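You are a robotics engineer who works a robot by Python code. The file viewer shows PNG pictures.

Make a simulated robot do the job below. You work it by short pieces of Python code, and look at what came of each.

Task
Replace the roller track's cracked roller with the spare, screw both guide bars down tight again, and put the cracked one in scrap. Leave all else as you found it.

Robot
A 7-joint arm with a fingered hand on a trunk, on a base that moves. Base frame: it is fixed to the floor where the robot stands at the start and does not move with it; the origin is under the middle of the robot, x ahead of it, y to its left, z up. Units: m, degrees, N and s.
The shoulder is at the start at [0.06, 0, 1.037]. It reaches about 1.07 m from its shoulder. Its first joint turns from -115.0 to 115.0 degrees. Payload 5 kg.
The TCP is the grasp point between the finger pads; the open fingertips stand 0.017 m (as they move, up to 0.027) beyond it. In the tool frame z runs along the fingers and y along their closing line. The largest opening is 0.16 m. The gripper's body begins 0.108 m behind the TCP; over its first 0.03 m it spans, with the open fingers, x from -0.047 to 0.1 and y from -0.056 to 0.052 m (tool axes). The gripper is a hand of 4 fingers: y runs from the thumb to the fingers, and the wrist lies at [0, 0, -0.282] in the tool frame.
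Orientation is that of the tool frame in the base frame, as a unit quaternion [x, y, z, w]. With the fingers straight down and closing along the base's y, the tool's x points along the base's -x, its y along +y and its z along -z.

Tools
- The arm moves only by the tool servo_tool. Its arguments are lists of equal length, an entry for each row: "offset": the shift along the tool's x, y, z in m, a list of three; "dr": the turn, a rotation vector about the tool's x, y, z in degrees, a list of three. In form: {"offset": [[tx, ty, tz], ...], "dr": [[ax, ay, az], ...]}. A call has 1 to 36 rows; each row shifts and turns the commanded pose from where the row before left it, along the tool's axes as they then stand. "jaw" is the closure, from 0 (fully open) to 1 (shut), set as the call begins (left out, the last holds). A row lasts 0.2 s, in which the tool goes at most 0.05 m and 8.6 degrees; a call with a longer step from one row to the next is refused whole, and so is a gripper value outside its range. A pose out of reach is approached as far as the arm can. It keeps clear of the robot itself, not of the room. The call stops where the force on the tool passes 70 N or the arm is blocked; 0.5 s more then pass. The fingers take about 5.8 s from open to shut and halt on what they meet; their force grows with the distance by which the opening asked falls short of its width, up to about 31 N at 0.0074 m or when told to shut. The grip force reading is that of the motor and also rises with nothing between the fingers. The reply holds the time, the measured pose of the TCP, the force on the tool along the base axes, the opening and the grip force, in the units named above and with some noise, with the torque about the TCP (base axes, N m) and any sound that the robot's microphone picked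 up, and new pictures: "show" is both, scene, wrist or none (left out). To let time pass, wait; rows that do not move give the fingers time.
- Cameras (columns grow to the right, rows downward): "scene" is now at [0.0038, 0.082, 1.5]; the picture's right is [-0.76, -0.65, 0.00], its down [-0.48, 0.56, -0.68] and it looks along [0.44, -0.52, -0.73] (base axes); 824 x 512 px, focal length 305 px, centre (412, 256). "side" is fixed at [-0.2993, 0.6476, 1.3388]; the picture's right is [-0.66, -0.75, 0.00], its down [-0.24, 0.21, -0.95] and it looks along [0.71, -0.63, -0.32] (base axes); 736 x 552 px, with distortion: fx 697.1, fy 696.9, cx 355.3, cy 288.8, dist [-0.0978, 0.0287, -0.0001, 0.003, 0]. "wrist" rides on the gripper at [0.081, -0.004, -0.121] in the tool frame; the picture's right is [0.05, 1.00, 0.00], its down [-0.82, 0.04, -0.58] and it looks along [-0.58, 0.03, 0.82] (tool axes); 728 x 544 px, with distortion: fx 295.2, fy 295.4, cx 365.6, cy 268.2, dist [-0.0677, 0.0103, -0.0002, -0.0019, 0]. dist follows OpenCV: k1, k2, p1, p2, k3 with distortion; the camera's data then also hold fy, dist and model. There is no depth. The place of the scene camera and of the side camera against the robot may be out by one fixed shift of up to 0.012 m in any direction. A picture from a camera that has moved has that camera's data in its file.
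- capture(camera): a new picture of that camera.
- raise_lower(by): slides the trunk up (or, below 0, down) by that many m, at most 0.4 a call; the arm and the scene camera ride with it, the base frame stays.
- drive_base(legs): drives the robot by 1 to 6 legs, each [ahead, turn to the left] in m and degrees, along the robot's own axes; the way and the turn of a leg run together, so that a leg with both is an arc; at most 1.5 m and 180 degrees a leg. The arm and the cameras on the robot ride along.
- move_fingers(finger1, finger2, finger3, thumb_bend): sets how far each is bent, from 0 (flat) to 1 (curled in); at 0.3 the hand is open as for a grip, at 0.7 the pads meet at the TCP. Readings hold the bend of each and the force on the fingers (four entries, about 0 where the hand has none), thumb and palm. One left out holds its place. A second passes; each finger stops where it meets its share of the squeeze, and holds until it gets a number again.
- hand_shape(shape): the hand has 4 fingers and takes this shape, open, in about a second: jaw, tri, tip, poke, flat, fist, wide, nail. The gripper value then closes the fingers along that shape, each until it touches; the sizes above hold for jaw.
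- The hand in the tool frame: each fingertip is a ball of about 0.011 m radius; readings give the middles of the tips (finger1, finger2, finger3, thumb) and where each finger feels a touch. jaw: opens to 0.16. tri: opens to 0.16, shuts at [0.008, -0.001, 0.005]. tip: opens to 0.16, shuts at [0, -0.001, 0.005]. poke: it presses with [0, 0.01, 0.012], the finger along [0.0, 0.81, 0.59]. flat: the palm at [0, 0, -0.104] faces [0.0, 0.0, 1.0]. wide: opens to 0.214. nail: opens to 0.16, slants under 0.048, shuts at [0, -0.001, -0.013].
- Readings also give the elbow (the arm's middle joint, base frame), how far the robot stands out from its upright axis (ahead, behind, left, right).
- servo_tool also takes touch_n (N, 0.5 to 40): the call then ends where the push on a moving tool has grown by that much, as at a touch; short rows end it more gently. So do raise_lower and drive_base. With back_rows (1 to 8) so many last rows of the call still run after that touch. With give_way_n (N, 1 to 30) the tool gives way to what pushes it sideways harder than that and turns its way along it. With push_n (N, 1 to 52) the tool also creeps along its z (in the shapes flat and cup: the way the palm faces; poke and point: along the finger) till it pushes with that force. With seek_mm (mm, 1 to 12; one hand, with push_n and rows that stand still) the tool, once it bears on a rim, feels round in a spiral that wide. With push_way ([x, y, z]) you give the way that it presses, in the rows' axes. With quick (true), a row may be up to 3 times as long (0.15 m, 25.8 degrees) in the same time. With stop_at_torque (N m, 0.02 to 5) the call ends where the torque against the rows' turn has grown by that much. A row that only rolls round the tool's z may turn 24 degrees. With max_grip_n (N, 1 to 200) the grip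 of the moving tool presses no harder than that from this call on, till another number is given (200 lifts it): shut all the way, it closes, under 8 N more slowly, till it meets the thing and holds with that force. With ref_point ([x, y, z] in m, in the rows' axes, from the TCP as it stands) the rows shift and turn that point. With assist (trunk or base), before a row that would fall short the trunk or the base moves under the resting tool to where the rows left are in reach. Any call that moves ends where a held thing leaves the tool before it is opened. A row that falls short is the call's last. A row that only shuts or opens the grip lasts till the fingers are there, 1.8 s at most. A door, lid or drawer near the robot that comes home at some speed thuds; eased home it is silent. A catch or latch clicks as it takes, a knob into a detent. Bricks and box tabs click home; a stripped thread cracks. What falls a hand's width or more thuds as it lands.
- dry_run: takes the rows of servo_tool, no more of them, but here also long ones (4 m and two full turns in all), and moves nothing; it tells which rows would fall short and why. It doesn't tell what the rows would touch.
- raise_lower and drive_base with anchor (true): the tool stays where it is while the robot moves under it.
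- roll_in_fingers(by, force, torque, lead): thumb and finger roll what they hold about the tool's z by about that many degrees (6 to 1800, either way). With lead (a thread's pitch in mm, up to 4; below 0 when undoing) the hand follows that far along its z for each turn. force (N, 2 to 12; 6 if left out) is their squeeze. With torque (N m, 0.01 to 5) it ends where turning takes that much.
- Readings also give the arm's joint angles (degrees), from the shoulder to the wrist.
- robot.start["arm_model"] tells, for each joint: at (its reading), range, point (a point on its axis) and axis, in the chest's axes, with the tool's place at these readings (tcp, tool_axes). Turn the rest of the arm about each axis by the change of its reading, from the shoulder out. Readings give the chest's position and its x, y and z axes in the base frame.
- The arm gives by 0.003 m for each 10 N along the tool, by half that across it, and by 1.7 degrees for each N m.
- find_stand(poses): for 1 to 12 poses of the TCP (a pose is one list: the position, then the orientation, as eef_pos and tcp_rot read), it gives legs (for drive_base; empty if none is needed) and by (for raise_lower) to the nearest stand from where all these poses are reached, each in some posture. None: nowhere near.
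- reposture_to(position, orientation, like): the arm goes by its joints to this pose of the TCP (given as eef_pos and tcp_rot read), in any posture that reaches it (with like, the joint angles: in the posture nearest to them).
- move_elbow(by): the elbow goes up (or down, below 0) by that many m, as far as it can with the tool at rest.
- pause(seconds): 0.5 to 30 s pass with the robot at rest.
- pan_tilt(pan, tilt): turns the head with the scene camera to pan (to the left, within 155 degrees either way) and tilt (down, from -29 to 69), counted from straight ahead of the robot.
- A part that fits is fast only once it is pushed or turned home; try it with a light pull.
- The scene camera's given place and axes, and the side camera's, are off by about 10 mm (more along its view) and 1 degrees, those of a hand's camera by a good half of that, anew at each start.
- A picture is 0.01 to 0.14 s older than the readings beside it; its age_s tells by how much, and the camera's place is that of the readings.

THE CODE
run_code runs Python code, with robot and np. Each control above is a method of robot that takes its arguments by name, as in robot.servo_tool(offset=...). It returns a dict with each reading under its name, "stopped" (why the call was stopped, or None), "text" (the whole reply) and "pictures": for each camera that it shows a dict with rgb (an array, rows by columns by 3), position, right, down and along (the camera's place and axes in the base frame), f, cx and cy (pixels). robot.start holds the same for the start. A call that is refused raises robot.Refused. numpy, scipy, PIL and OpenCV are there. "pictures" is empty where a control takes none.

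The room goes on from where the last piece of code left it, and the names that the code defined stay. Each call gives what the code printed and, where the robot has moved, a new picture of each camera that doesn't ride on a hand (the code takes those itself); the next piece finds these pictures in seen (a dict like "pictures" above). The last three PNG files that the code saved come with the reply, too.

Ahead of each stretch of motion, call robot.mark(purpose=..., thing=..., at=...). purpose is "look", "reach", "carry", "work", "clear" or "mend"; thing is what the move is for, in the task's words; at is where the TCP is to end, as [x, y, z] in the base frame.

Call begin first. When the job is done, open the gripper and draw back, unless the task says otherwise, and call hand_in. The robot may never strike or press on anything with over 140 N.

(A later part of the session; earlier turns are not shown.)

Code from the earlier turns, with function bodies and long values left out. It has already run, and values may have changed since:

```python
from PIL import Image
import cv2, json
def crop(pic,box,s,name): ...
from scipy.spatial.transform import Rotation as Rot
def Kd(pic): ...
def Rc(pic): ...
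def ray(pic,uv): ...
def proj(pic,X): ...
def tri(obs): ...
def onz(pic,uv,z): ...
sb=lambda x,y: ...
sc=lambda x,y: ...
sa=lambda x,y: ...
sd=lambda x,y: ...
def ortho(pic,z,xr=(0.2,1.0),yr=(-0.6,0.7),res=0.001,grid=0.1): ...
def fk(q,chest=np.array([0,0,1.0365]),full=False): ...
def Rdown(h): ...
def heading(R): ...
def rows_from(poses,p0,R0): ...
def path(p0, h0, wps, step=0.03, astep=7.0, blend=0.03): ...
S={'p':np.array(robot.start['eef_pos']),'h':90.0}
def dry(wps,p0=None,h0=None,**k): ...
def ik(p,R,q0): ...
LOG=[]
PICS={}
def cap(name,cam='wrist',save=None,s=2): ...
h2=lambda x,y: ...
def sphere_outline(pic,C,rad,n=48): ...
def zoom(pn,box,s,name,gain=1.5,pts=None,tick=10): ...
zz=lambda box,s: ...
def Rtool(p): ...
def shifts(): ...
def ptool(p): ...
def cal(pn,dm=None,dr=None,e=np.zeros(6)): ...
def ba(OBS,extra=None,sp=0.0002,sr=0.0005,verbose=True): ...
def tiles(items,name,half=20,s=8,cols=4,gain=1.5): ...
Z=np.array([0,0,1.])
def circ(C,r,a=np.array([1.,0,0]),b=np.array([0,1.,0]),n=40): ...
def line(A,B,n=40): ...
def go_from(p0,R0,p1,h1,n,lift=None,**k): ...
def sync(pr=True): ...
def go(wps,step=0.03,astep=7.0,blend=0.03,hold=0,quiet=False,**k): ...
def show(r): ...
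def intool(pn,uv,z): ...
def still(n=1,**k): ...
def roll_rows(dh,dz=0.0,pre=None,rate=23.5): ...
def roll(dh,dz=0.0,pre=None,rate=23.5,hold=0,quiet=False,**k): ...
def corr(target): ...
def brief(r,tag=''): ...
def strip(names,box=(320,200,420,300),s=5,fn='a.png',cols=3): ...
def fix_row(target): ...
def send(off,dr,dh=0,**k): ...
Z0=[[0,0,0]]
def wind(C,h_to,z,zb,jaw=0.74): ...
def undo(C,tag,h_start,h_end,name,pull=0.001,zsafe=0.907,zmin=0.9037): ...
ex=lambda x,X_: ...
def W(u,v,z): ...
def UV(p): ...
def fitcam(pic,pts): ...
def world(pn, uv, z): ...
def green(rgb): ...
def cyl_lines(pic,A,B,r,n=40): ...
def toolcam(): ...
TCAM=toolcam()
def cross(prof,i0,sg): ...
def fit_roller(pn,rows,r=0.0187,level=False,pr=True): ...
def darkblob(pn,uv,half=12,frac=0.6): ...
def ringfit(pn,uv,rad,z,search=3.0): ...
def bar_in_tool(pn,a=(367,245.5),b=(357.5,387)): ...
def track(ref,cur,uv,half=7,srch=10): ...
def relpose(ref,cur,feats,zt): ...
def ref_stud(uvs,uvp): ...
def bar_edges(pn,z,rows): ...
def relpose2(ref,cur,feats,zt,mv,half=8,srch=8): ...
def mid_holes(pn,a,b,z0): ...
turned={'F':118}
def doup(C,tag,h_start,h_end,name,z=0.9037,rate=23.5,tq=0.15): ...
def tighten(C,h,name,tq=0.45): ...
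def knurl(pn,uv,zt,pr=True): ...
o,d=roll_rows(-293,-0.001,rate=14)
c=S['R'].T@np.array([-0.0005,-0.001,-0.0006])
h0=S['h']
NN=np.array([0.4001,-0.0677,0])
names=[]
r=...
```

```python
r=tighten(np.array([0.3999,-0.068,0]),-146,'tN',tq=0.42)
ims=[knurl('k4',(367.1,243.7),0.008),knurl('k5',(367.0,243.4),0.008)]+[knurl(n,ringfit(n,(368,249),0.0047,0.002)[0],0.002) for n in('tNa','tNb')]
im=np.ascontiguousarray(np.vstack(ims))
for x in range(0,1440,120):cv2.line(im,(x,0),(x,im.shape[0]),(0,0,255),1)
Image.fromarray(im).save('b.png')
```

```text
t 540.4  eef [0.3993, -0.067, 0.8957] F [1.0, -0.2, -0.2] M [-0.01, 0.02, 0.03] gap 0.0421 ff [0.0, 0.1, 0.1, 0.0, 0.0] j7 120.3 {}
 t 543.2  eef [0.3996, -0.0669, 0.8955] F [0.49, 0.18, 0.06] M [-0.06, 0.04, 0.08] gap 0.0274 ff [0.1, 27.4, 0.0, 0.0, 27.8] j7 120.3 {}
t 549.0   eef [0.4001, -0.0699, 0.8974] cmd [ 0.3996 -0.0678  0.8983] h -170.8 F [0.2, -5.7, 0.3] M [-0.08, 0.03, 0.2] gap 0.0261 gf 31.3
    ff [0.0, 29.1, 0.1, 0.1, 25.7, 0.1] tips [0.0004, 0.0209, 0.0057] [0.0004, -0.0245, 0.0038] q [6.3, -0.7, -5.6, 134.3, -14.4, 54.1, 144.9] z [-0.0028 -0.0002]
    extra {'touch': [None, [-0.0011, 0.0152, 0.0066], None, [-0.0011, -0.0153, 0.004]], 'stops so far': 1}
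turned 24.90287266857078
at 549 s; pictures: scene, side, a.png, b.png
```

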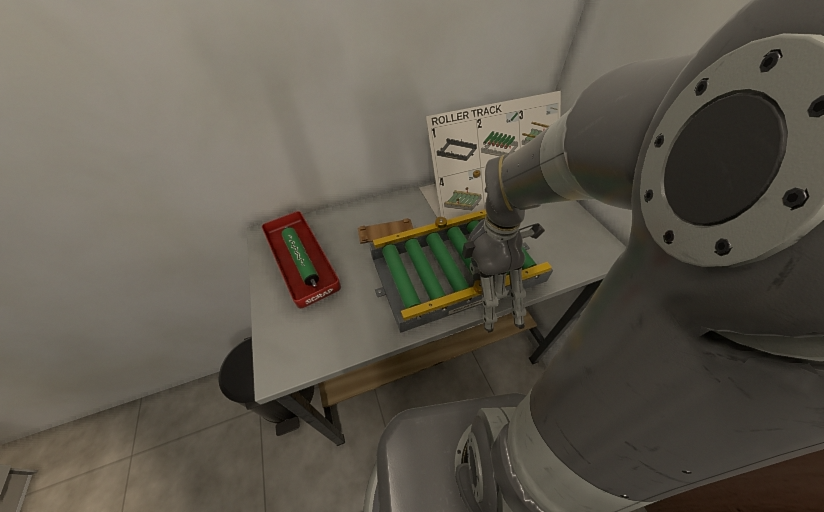

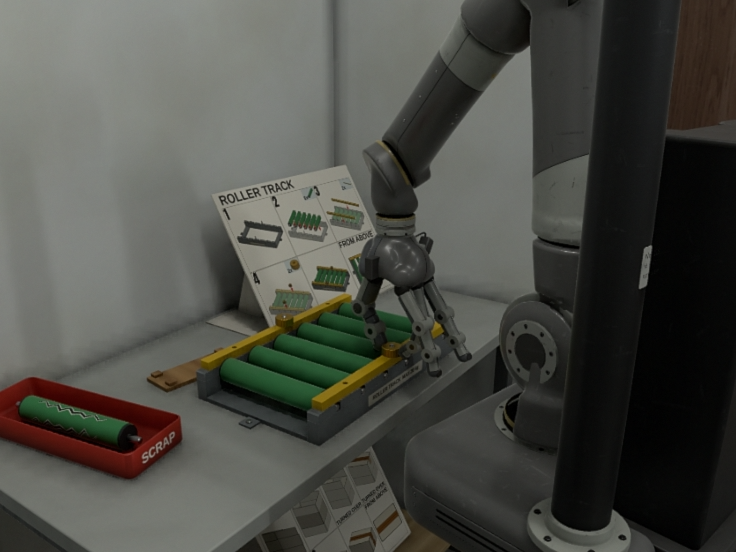

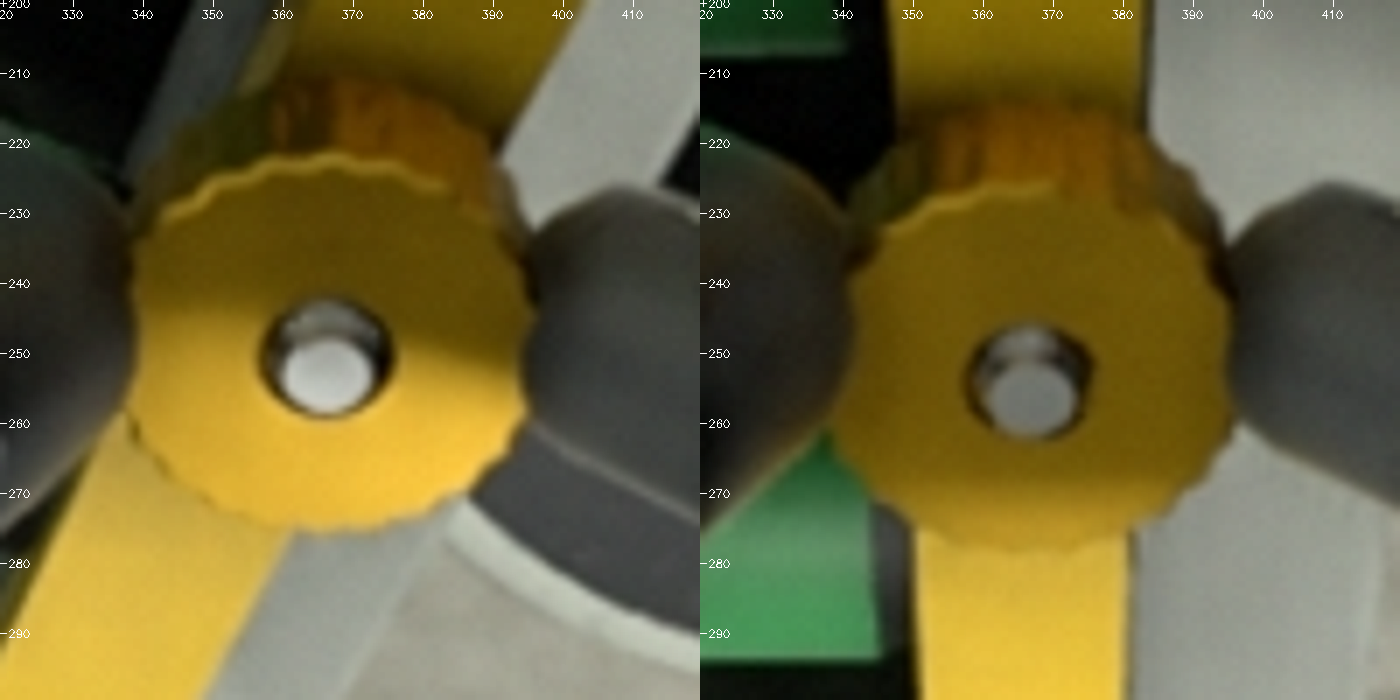

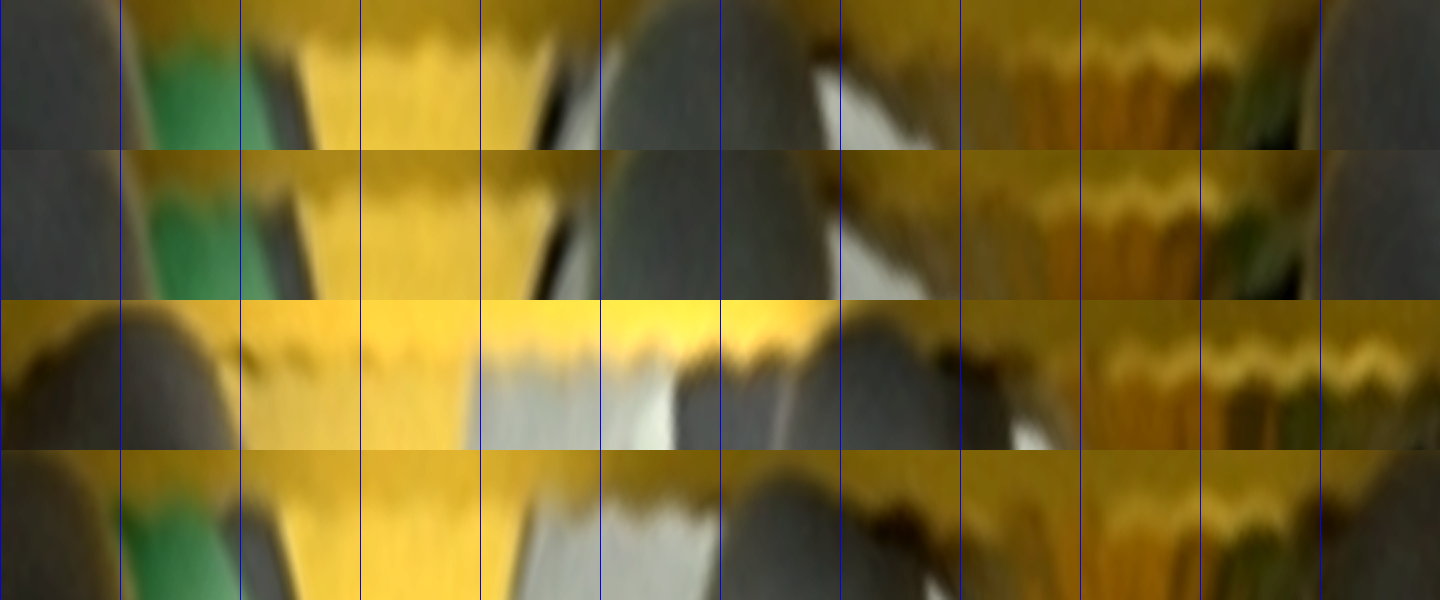

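```python
import inspect
print([k for k in PICS.keys()][-20:])
r=cap('tNc')
print(r['text'] if 'text' in r else '')
print(LOG[-1]['text'])
strip(['tNa','tNb','tNc'],box=(310,190,430,310),s=5,fn='a.png')
ims=[]
for n in ['k4','k5','tNa','tNb','tNc']:
    if n in PICS:
        uv,rad=ringfit(n,(368,249),0.0047,0.002)
        print(n,uv,rad,heading(Rtool(PICS[n])),PICS[n]['eef'])
        ims.append(knurl(n,uv,0.002))
Image.fromarray(np.vstack(ims)).save('b.png')
```

```text
['g9', 'g10', 'g11', 'tFa', 'tFb', 'tFc', 'h0', 'h1', 'h2', 'h3', 'h4', 'h5', 'k0', 'k1', 'k2', 'k3', 'k4', 'k5', 'tNa', 'tNb']
taken
t: 549.0
eef_pos: [0.4001, -0.0699, 0.8974]
tcp_rot: [0.762, -0.648, -0.001, 0.001]
wrist_force: [0.2, -5.7, 0.3]
moment: [-0.08, 0.03, 0.2]
finger_gap: 0.0261
grasp_force: 31.3
shape: tip
bend: [0.15, 0.65, 0.27, 0.63]
finger forces: [0.0, 29.1, 0.1, 0.1, 25.7, 0.1]
fingertips: [[0.03, 0.1084, -0.0008], [0.0004, 0.0209, 0.0057], [-0.0299, 0.0939, 0.0037], [0.0004, -0.0245, 0.0038]]
touch: [-, [-0.0011, 0.0152, 0.0066], -, [-0.0011, -0.0153, 0.004]]
joint angles: [6.3, -0.7, -5.6, 134.3, -14.4, 54.1, 144.9]
elbow: [0.0934, -0.0052, 1.4208]
joints allow a turn about the tool's z of: [20.0, -310.0]
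trunk travel left (down, up): [-0.644, 0.346]
robot x, y, heading: [0.0034, 0.0022, 0.4]
stands out: [0.481, 0.302, 0.345, 0.345]
chest position: [0.0001, -0.0001, 1.0346]
chest axes: [[1.0, 0.0047, -0.0001], [-0.0047, 1.0, 0.0004], [0.0001, -0.0004, 1.0]]
head pan, tilt: [-8.0, 50.0]
stops so far: 1
k4 [366.853  243.9369] 0.00455172962391053 177.74068862722004 [ 0.4005 -0.0692  0.9062]
k5 [366.7694 243.5146] 0.004476816708446203 178.0370744490446 [ 0.3997 -0.0705  0.9066]
tNa [366.215  250.7496] 0.004747763318292864 -145.89340822639204 [ 0.3996 -0.0669  0.8955]
tNb [366.5102 254.2297] 0.004620904817269787 -170.79628089496282 [ 0.4001 -0.0699  0.8974]
tNc [366.5195 254.2252] 0.004615628820553759 -170.79628089496282 [ 0.4001 -0.0699  0.8974]
at 549 s; pictures: a.png, b.png
```

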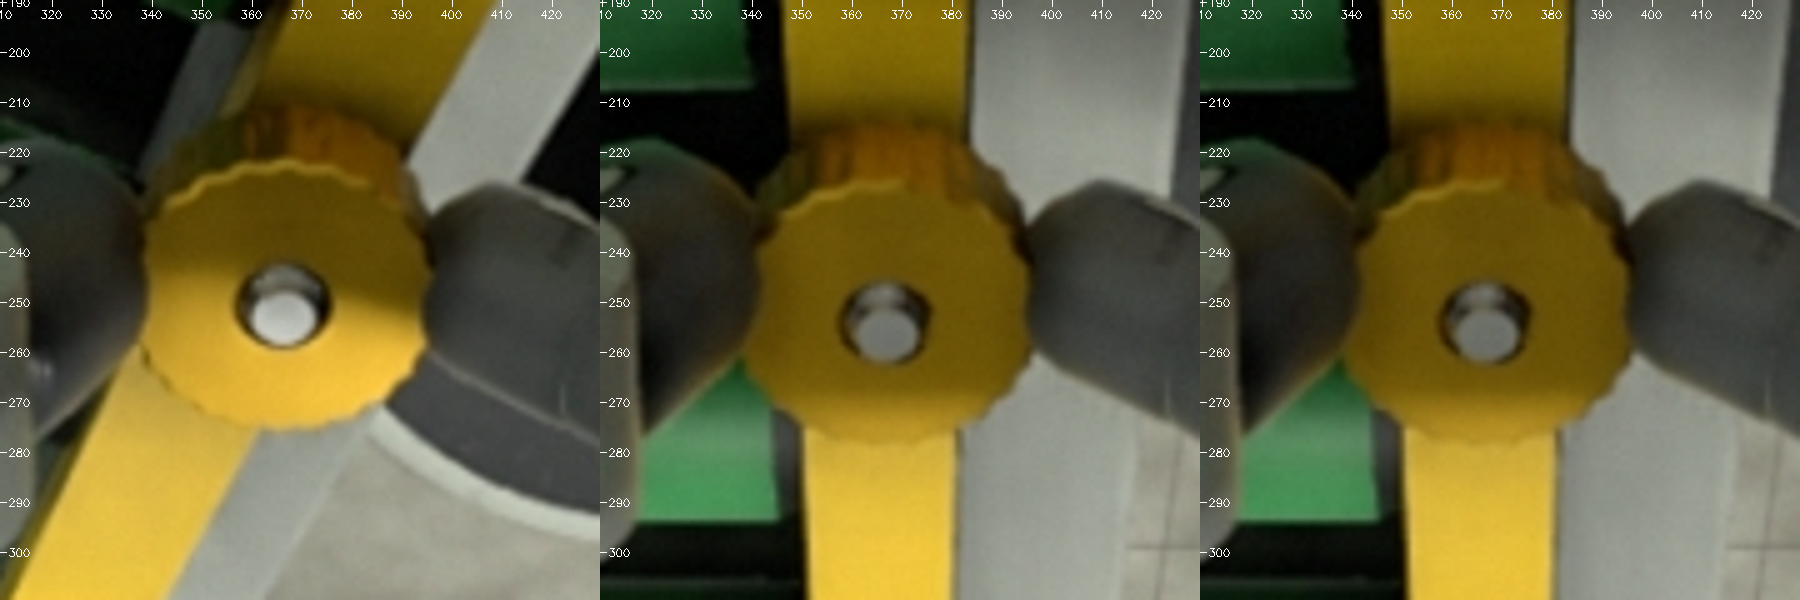

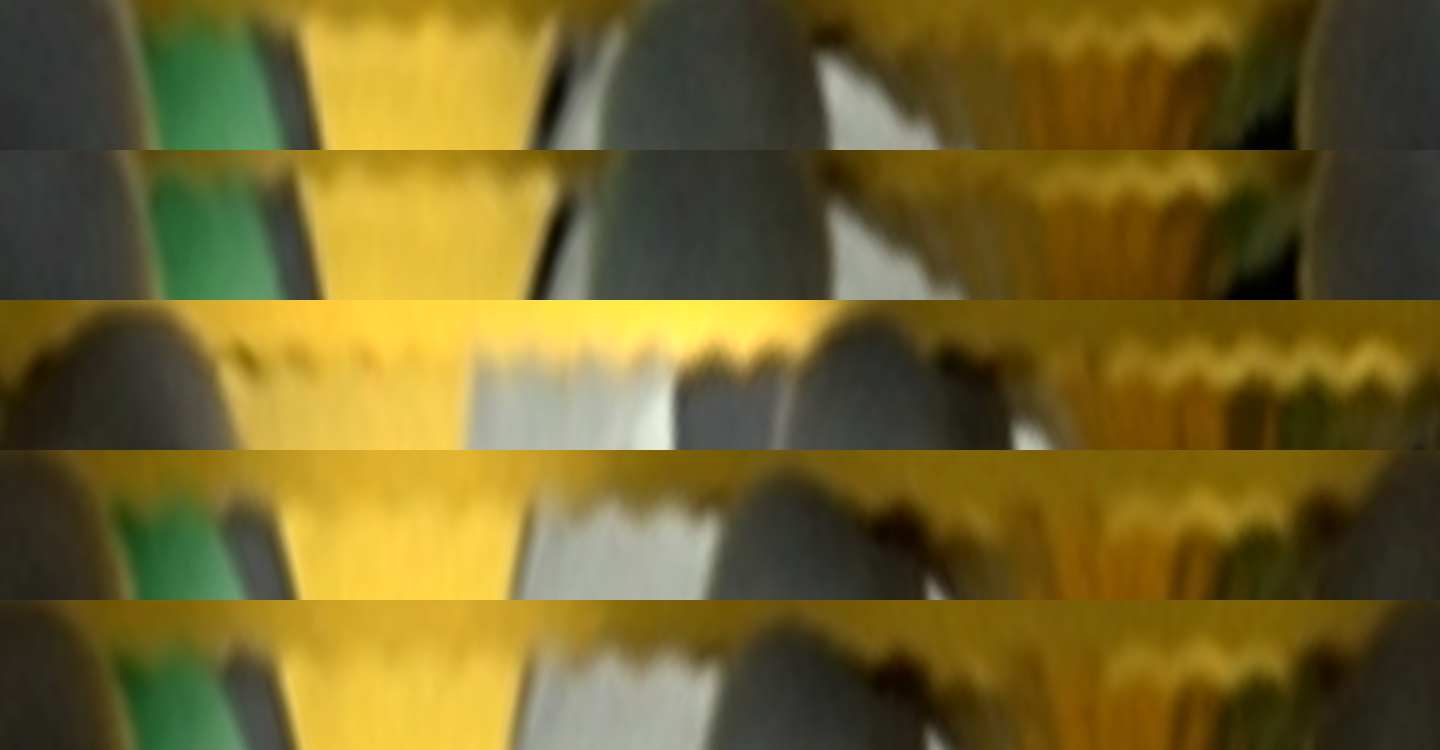

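```python
print(len(LOG))
for i,r in enumerate(LOG):
    if r.get('t',0)>395 and (abs(r['moment'][2])>0.05 or r['stopped']):
        print(i,r['t'],r['eef_pos'],round(heading(Rot.from_quat(r['tcp_rot']).as_matrix()),1),r['wrist_force'],r['moment'],r['finger_gap'],r['grasp_force'],r['stopped'])
print()
for r in LOG[-8:]:
    print(r['t'],r['eef_pos'],round(heading(Rot.from_quat(r['tcp_rot']).as_matrix()),1),r['wrist_force'],r['moment'],r['finger_gap'],r['grasp_force'],r['stopped'],r['touch'])
for n in ['tFa','tFb','tFc']:
    print(n,ringfit(n,(368,249),0.0047,0.002),heading(Rtool(PICS[n])),PICS[n]['eef'])
strip(['tFa','tFb','tFc'],box=(310,190,430,310),s=5,fn='a.png')
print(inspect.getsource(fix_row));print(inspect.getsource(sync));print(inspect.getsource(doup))
```

```text
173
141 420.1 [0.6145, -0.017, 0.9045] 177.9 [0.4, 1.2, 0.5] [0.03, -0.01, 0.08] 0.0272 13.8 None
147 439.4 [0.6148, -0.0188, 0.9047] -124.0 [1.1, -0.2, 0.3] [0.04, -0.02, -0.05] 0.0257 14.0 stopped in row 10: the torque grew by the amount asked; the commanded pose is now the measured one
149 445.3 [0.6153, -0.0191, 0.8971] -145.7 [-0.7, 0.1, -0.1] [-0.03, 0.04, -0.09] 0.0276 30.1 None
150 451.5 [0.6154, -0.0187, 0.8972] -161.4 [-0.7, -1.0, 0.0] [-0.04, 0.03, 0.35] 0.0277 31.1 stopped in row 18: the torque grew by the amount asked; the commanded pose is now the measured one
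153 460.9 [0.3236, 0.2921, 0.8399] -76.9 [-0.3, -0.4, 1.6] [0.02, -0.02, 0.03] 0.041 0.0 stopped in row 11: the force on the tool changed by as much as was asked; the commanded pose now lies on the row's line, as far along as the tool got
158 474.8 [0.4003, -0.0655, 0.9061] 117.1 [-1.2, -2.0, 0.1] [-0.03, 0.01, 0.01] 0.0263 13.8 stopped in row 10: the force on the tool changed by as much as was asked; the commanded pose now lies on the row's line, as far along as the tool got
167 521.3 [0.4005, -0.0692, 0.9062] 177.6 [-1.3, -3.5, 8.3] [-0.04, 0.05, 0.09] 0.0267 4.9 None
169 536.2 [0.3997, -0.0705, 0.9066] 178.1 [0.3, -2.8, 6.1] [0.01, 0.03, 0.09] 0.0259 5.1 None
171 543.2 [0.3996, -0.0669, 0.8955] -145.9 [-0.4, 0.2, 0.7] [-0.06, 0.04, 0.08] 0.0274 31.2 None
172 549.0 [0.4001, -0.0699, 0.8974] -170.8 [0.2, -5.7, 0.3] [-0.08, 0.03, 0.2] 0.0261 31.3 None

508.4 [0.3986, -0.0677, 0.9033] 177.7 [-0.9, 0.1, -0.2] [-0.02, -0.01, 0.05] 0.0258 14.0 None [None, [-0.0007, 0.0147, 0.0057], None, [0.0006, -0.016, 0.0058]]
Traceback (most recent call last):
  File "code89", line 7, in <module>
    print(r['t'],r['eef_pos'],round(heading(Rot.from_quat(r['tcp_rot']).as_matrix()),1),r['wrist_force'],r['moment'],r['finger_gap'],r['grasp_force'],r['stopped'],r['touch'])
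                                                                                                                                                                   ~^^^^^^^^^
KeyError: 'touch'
at 549 s; pictures: none, as the robot has not moved
```

```python
for i in (149,150,170,171,172):
    r=LOG[i];print(i,r['t'],r['eef_pos'],r['wrist_force'],r['moment'],r['finger_gap'],r.get('touch'),r['fingertips'][1],r['fingertips'][3])
for n in ['tFa','tFb','tFc','tNa','tNb']:
    uv,rad=ringfit(n,(368,249),0.0047,0.002)
    p=PICS[n];zt=p['eef'][2]-0.8957
    q=onz(TCAM,uv,zt)
    print(n,uv,rad,round(heading(Rtool(p)),1),p['eef'],'tool',q,'world',p['eef']+Rtool(p)@q)
strip(['tFa','tFb','tFc'],box=(310,190,430,310),s=5,fn='a.png')
```

```text
149 445.3 [0.6153, -0.0191, 0.8971] [-0.7, 0.1, -0.1] [-0.03, 0.04, -0.09] 0.0276 [None, [0.0008, 0.0157, 0.0053], None, [-0.0009, -0.0157, 0.0038]] [0.0001, 0.0224, 0.0054] [0.0004, -0.0246, 0.0028]
150 451.5 [0.6154, -0.0187, 0.8972] [-0.7, -1.0, 0.0] [-0.04, 0.03, 0.35] 0.0277 [None, [-0.0014, 0.0147, 0.0064], None, [0.0011, -0.0169, 0.0032]] [0.0001, 0.0224, 0.0054] [0.0004, -0.0246, 0.0028]
170 540.4 [0.3993, -0.067, 0.8957] [1.0, -0.2, -0.2] [-0.01, 0.02, 0.03] 0.0421 None [0.0005, 0.0309, 0.0069] [0.0001, -0.0331, 0.0047]
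171 543.2 [0.3996, -0.0669, 0.8955] [-0.4, 0.2, 0.7] [-0.06, 0.04, 0.08] 0.0274 [None, [-0.0007, 0.0141, 0.0047], None, [0.0018, -0.0171, 0.0039]] [0.0002, 0.0206, 0.0051] [-0.0005, -0.0257, 0.0038]
172 549.0 [0.4001, -0.0699, 0.8974] [0.2, -5.7, 0.3] [-0.08, 0.03, 0.2] 0.0261 [None, [-0.0011, 0.0152, 0.0066], None, [-0.0011, -0.0153, 0.004]] [0.0004, 0.0209, 0.0057] [0.0004, -0.0245, 0.0038]
tFa [367.6831 251.0357] 0.004734645939432767 -145.9 [ 0.6153 -0.0191  0.8971] tool [-0.0016 -0.0006  0.0014] world [ 0.6149 -0.0174  0.8957]
tFb [368.1642 250.3608] 0.00481311089501478 -161.4 [ 0.6154 -0.0187  0.8972] tool [-0.0013 -0.0004  0.0015] world [ 0.6153 -0.0174  0.8957]
tFc [367.8492 248.2207] 0.004655483898033313 -162.0 [ 0.6159 -0.0199  0.9015] tool [-0.0026 -0.0004  0.0058] world [ 0.6155 -0.0173  0.8957]
tNa [366.215  250.7496] 0.004747763318292864 -145.9 [ 0.3996 -0.0669  0.8955] tool [-0.0005 -0.0014 -0.0002] world [ 0.4005 -0.0657  0.8957]
tNb [366.5102 254.2297] 0.004620904817269787 -170.8 [ 0.4001 -0.0699  0.8974] tool [-0.0037 -0.0011  0.0017] world [ 0.4005 -0.0661  0.8957]
at 549 s; pictures: a.png
```

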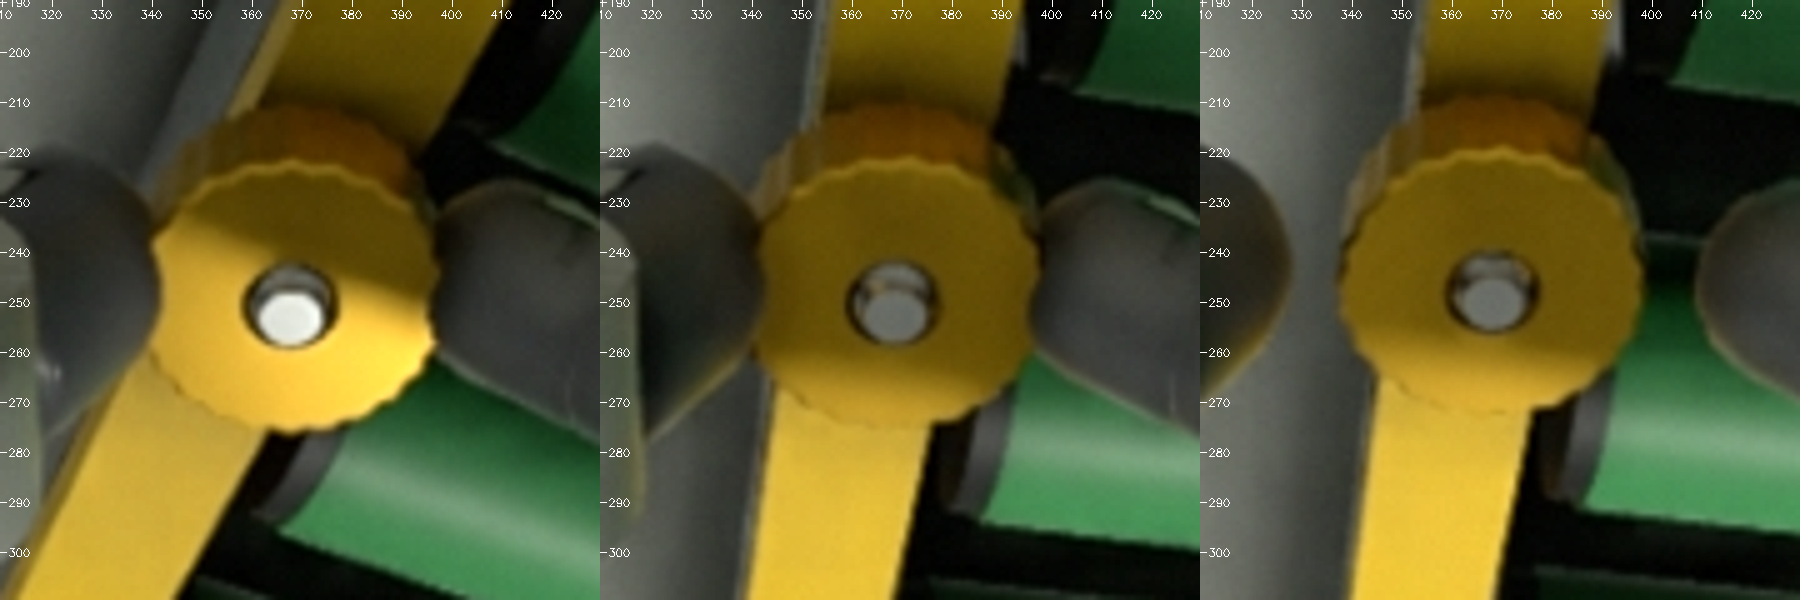

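```python
C=np.array([0.4005,-0.0672,0])
robot.mark(purpose='work',thing='thumb nut of the near guide bar',at=[0.4005,-0.0672,0.898])
o1,d1=fix_row(C+0.903*Z)
ps=path(C+0.903*Z,S['h'],[(C+0.903*Z,-150)],0.01,8.0)
o2,d2=rows_from(ps,C+0.903*Z,Rdown(S['h']))
r=send(Z0+o1+o2+[[0,0,0.0022]]*2,Z0+d1+d2+Z0*2,jaw=0.74,stop_at_torque=0.5);brief(r)
assert not r['stopped'] and max(r['finger forces'])<2
cap('tM0')
uv,rad=ringfit('tM0',(368,249),0.0047,0.002);p=PICS['tM0'];q=onz(TCAM,uv,p['eef'][2]-0.8957)
print(uv,rad,q,p['eef']+Rtool(p)@q,S)
strip(['tM0'],s=6)
```

```text
t 552.9  eef [0.4006, -0.0673, 0.8971] F [0.1, 0.7, 0.2] M [-0.04, -0.01, 0.0] gap 0.043 ff [0.0, 0.1, 0.0, 0.0, 0.0] j7 124.8 {}
[368.0753 248.8303] 0.004678917424851676 [-0.0003 -0.0005  0.0014] [ 0.4009 -0.0668  0.8957] {'p': array([ 0.4005, -0.0674,  0.8983]), 'h': np.float64(-150.01283158468897), 'R': array([[ 0.4998, -0.8661,  0.    ],
       [-0.8661, -0.4998, -0.    ],
       [ 0.    , -0.    , -1.    ]])}
at 553 s; pictures: scene, side, a.png
```

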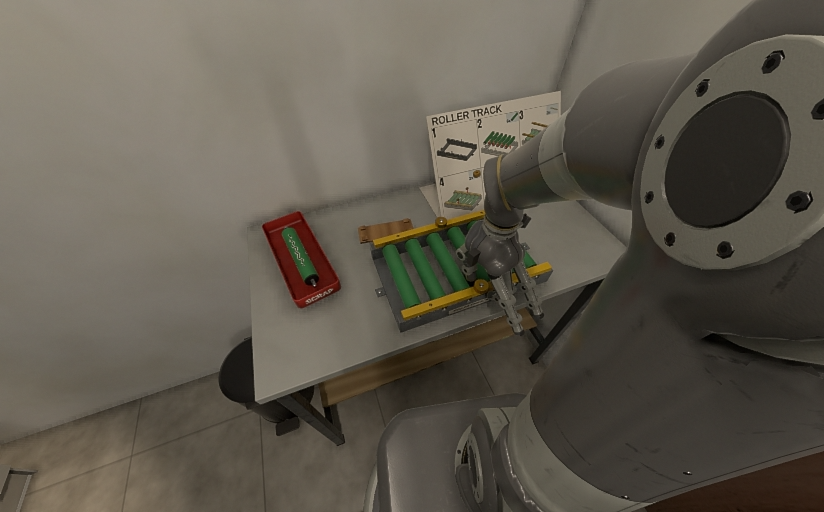

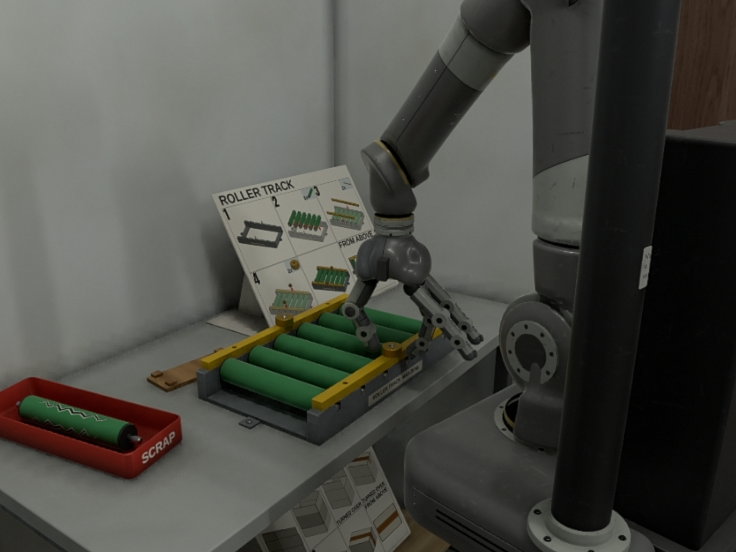

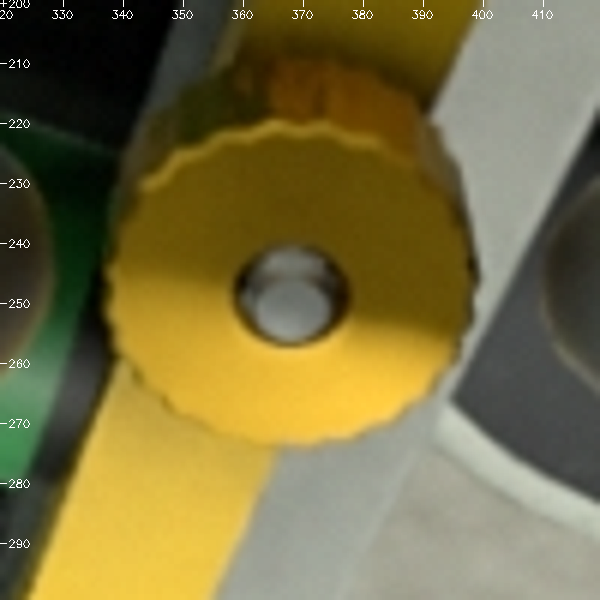

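```python
r=send(Z0*4,Z0*4,jaw=1.0,max_grip_n=200);brief(r);cap('tMa');h0=heading(Rtool(PICS['tMa']))
print(r.get('touch'))
tq=float(np.clip(0.33-r['moment'][2],0.2,0.42));print('tq',tq)
r=send(Z0*22,[[0,0,1.0]]*22,stop_at_torque=tq);show(r);cap('tMb');print('turned',h0-heading(Rtool(PICS['tMb'])))
strip(['tM0','tMa','tMb'],box=(310,190,430,310),s=5,fn='a.png')
ims=[]
for n in ['tNa','tNb','tM0','tMa','tMb']:
    uv,rad=ringfit(n,(368,249),0.0047,0.002)
    print(n,uv,rad,heading(Rtool(PICS[n])),PICS[n]['eef'])
    ims.append(knurl(n,uv,0.002))
Image.fromarray(np.vstack(ims)).save('b.png')
```

```text
t 555.2  eef [0.3999, -0.0679, 0.8967] F [0.37, 0.22, -0.02] M [-0.03, 0.05, 0.01] gap 0.0277 ff [0.0, 27.3, 0.0, 0.1, 28.0] j7 124.9 {}
[None, [-0.0002, 0.0147, 0.005], None, [0.0002, -0.0165, 0.0029]]
tq 0.32
t 557.6 STOP: stopped in row 6: the torque grew by the amount asked; the commanded pose is now the measured one eef [0.4, -0.0678, 0.8966] cmd [ 0.4004 -0.0675  0.897 ] h -154.3 F [-0.2, -0.2, -0.2] M [-0.03, 0.02, 0.26] gap 0.0278 gf 30.6
    ff [0.0, 29.1, 0.0, 0.0, 28.7, 0.0] tips [0.0001, 0.0217, 0.0044] [-0.0006, -0.0249, 0.0033] q [5.8, -0.6, -5.5, 134.2, -14.8, 54.2, 129.1] z [-0.0049 -0.004 ]
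    extra {'touch': [None, [0.0004, 0.0159, 0.0052], None, [0.0013, -0.0165, 0.003]], 'stops so far': 1, 'stopped in row 6': 'the torque grew by the amount asked; the commanded pose is now the measured one'}
turned 4.0423625910409555
tNa [366.215  250.7496] 0.004747763318292864 -145.89340822639204 [ 0.3996 -0.0669  0.8955]
tNb [366.5102 254.2297] 0.004620904817269787 -170.79628089496282 [ 0.4001 -0.0699  0.8974]
tM0 [368.0753 248.8303] 0.004678917424851676 -150.1705220830839 [ 0.4006 -0.0673  0.8971]
tMa [368.2441 249.6374] 0.004589053828932348 -150.04524800725724 [ 0.3999 -0.0679  0.8967]
tMb [368.9495 249.4797] 0.004698667000937374 -154.0876105982982 [ 0.4    -0.0678  0.8966]
at 558 s; pictures: scene, side, a.png, b.png
```

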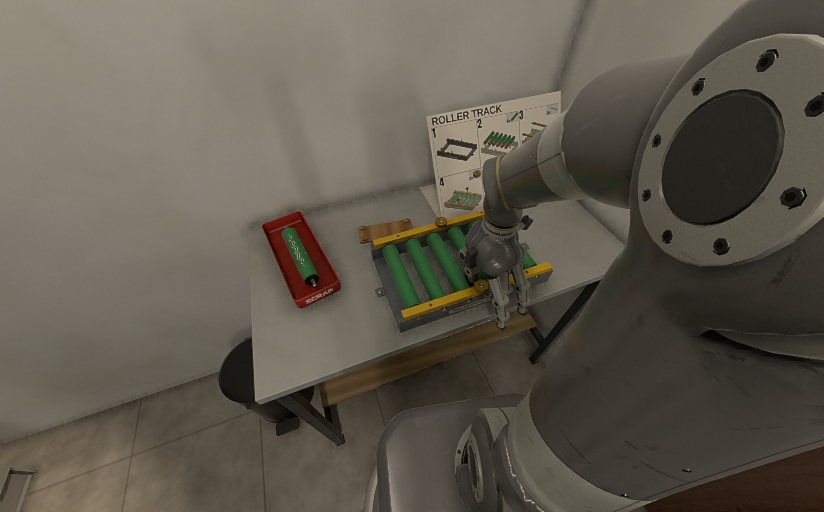

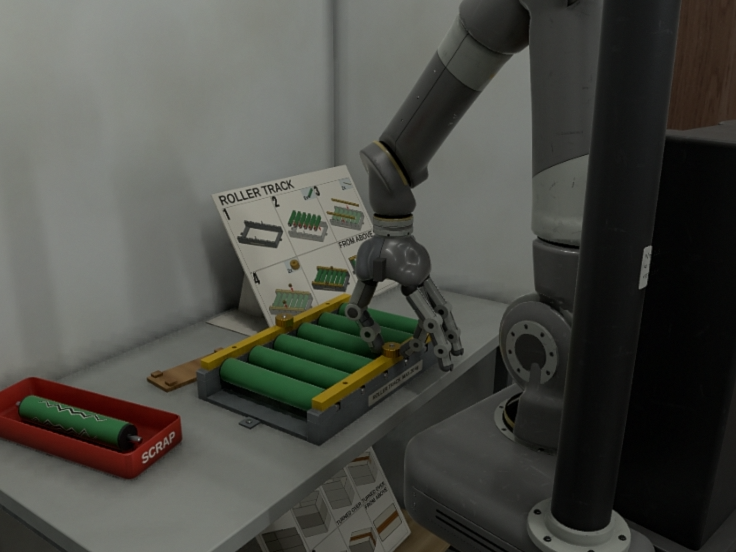

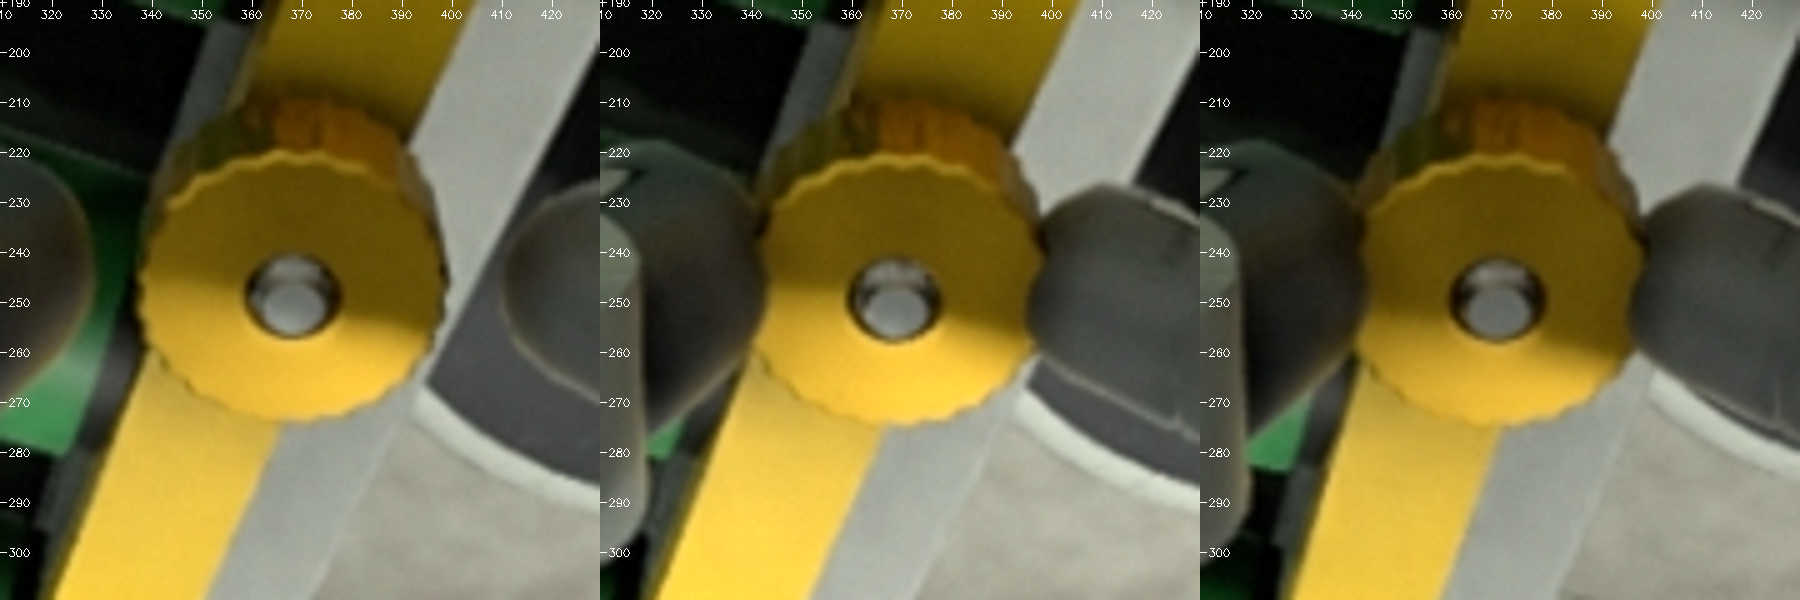

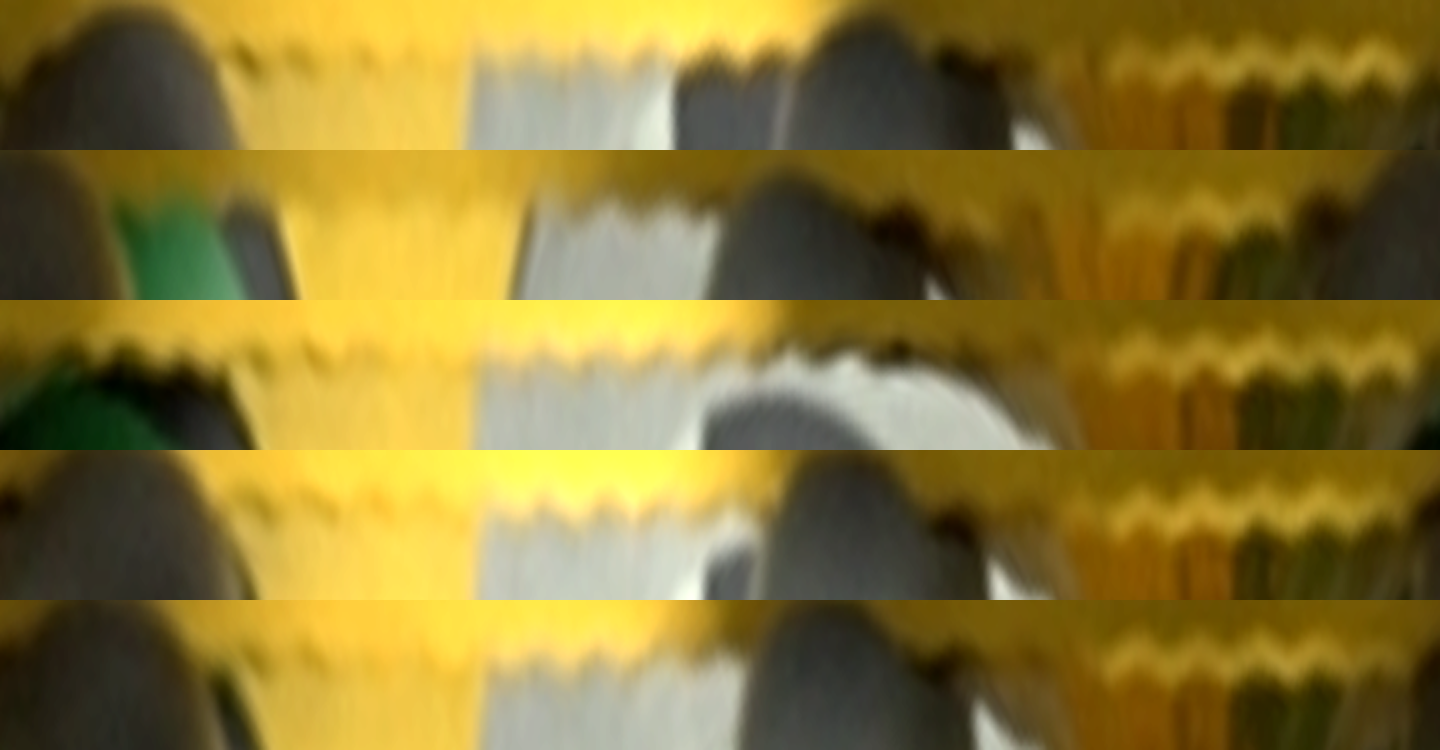

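```python
END=np.array([0.375,-0.075,1.07])
robot.mark(purpose='clear',thing='thumb nut of the near guide bar',at=END.tolist())
o,d=rows_from([(END,Rdown(S['h']))],S['p'],S['R'])
print(robot.dry_run(offset=o,dr=d)['text'][:300])
r=send([[0,0,0],[0,0,-0.004],[0,0,-0.010],[0,0,-0.016],[0,0,-0.02]],Z0*5,jaw=0.74);brief(r);cap('end0')
assert not r['stopped'] and max(r['finger forces'])<2
r=go([(END,S['h'])],step=0.015,jaw=0.0)
cap('end1',save='b.png')
crop(PICS['end0'],(0,0,728,544),2,'a.png')
```

```text
every row is in reach
fingertips at the last pose, as now bent (base frame): [[0.302, -0.142, 1.065], [0.355, -0.084, 1.065], [0.276, -0.088, 1.066], [0.398, -0.064, 1.067]]
 t 560.4  eef [0.4004, -0.0675, 0.945] F [-0.2, -0.4, -0.1] M [-0.02, 0.01, 0.03] gap 0.0427 ff [0.1, 0.0, 0.1, 0.1, 0.1] j7 127.0 {}
t 563.0   eef [0.3744, -0.0753, 1.0702] cmd [ 0.3751 -0.0751  1.0706] h -154.7 F [0.4, -0.9, -0.5] M [-0.01, -0.02, 0.01] gap 0.1598 gf 0.1
    ff [0.1, 0.1, 0.1, 0.0, 0.0, 0.0] tips [-0.0002, 0.0902, 0.0075] [0.0003, -0.093, 0.0046] q [7.0, -15.7, -5.3, 120.9, -27.9, 89.1, 117.0] z [-0.0038 -0.0023]
    extra {'stops so far': 1}
at 563 s; pictures: scene, side, b.png, a.png
```

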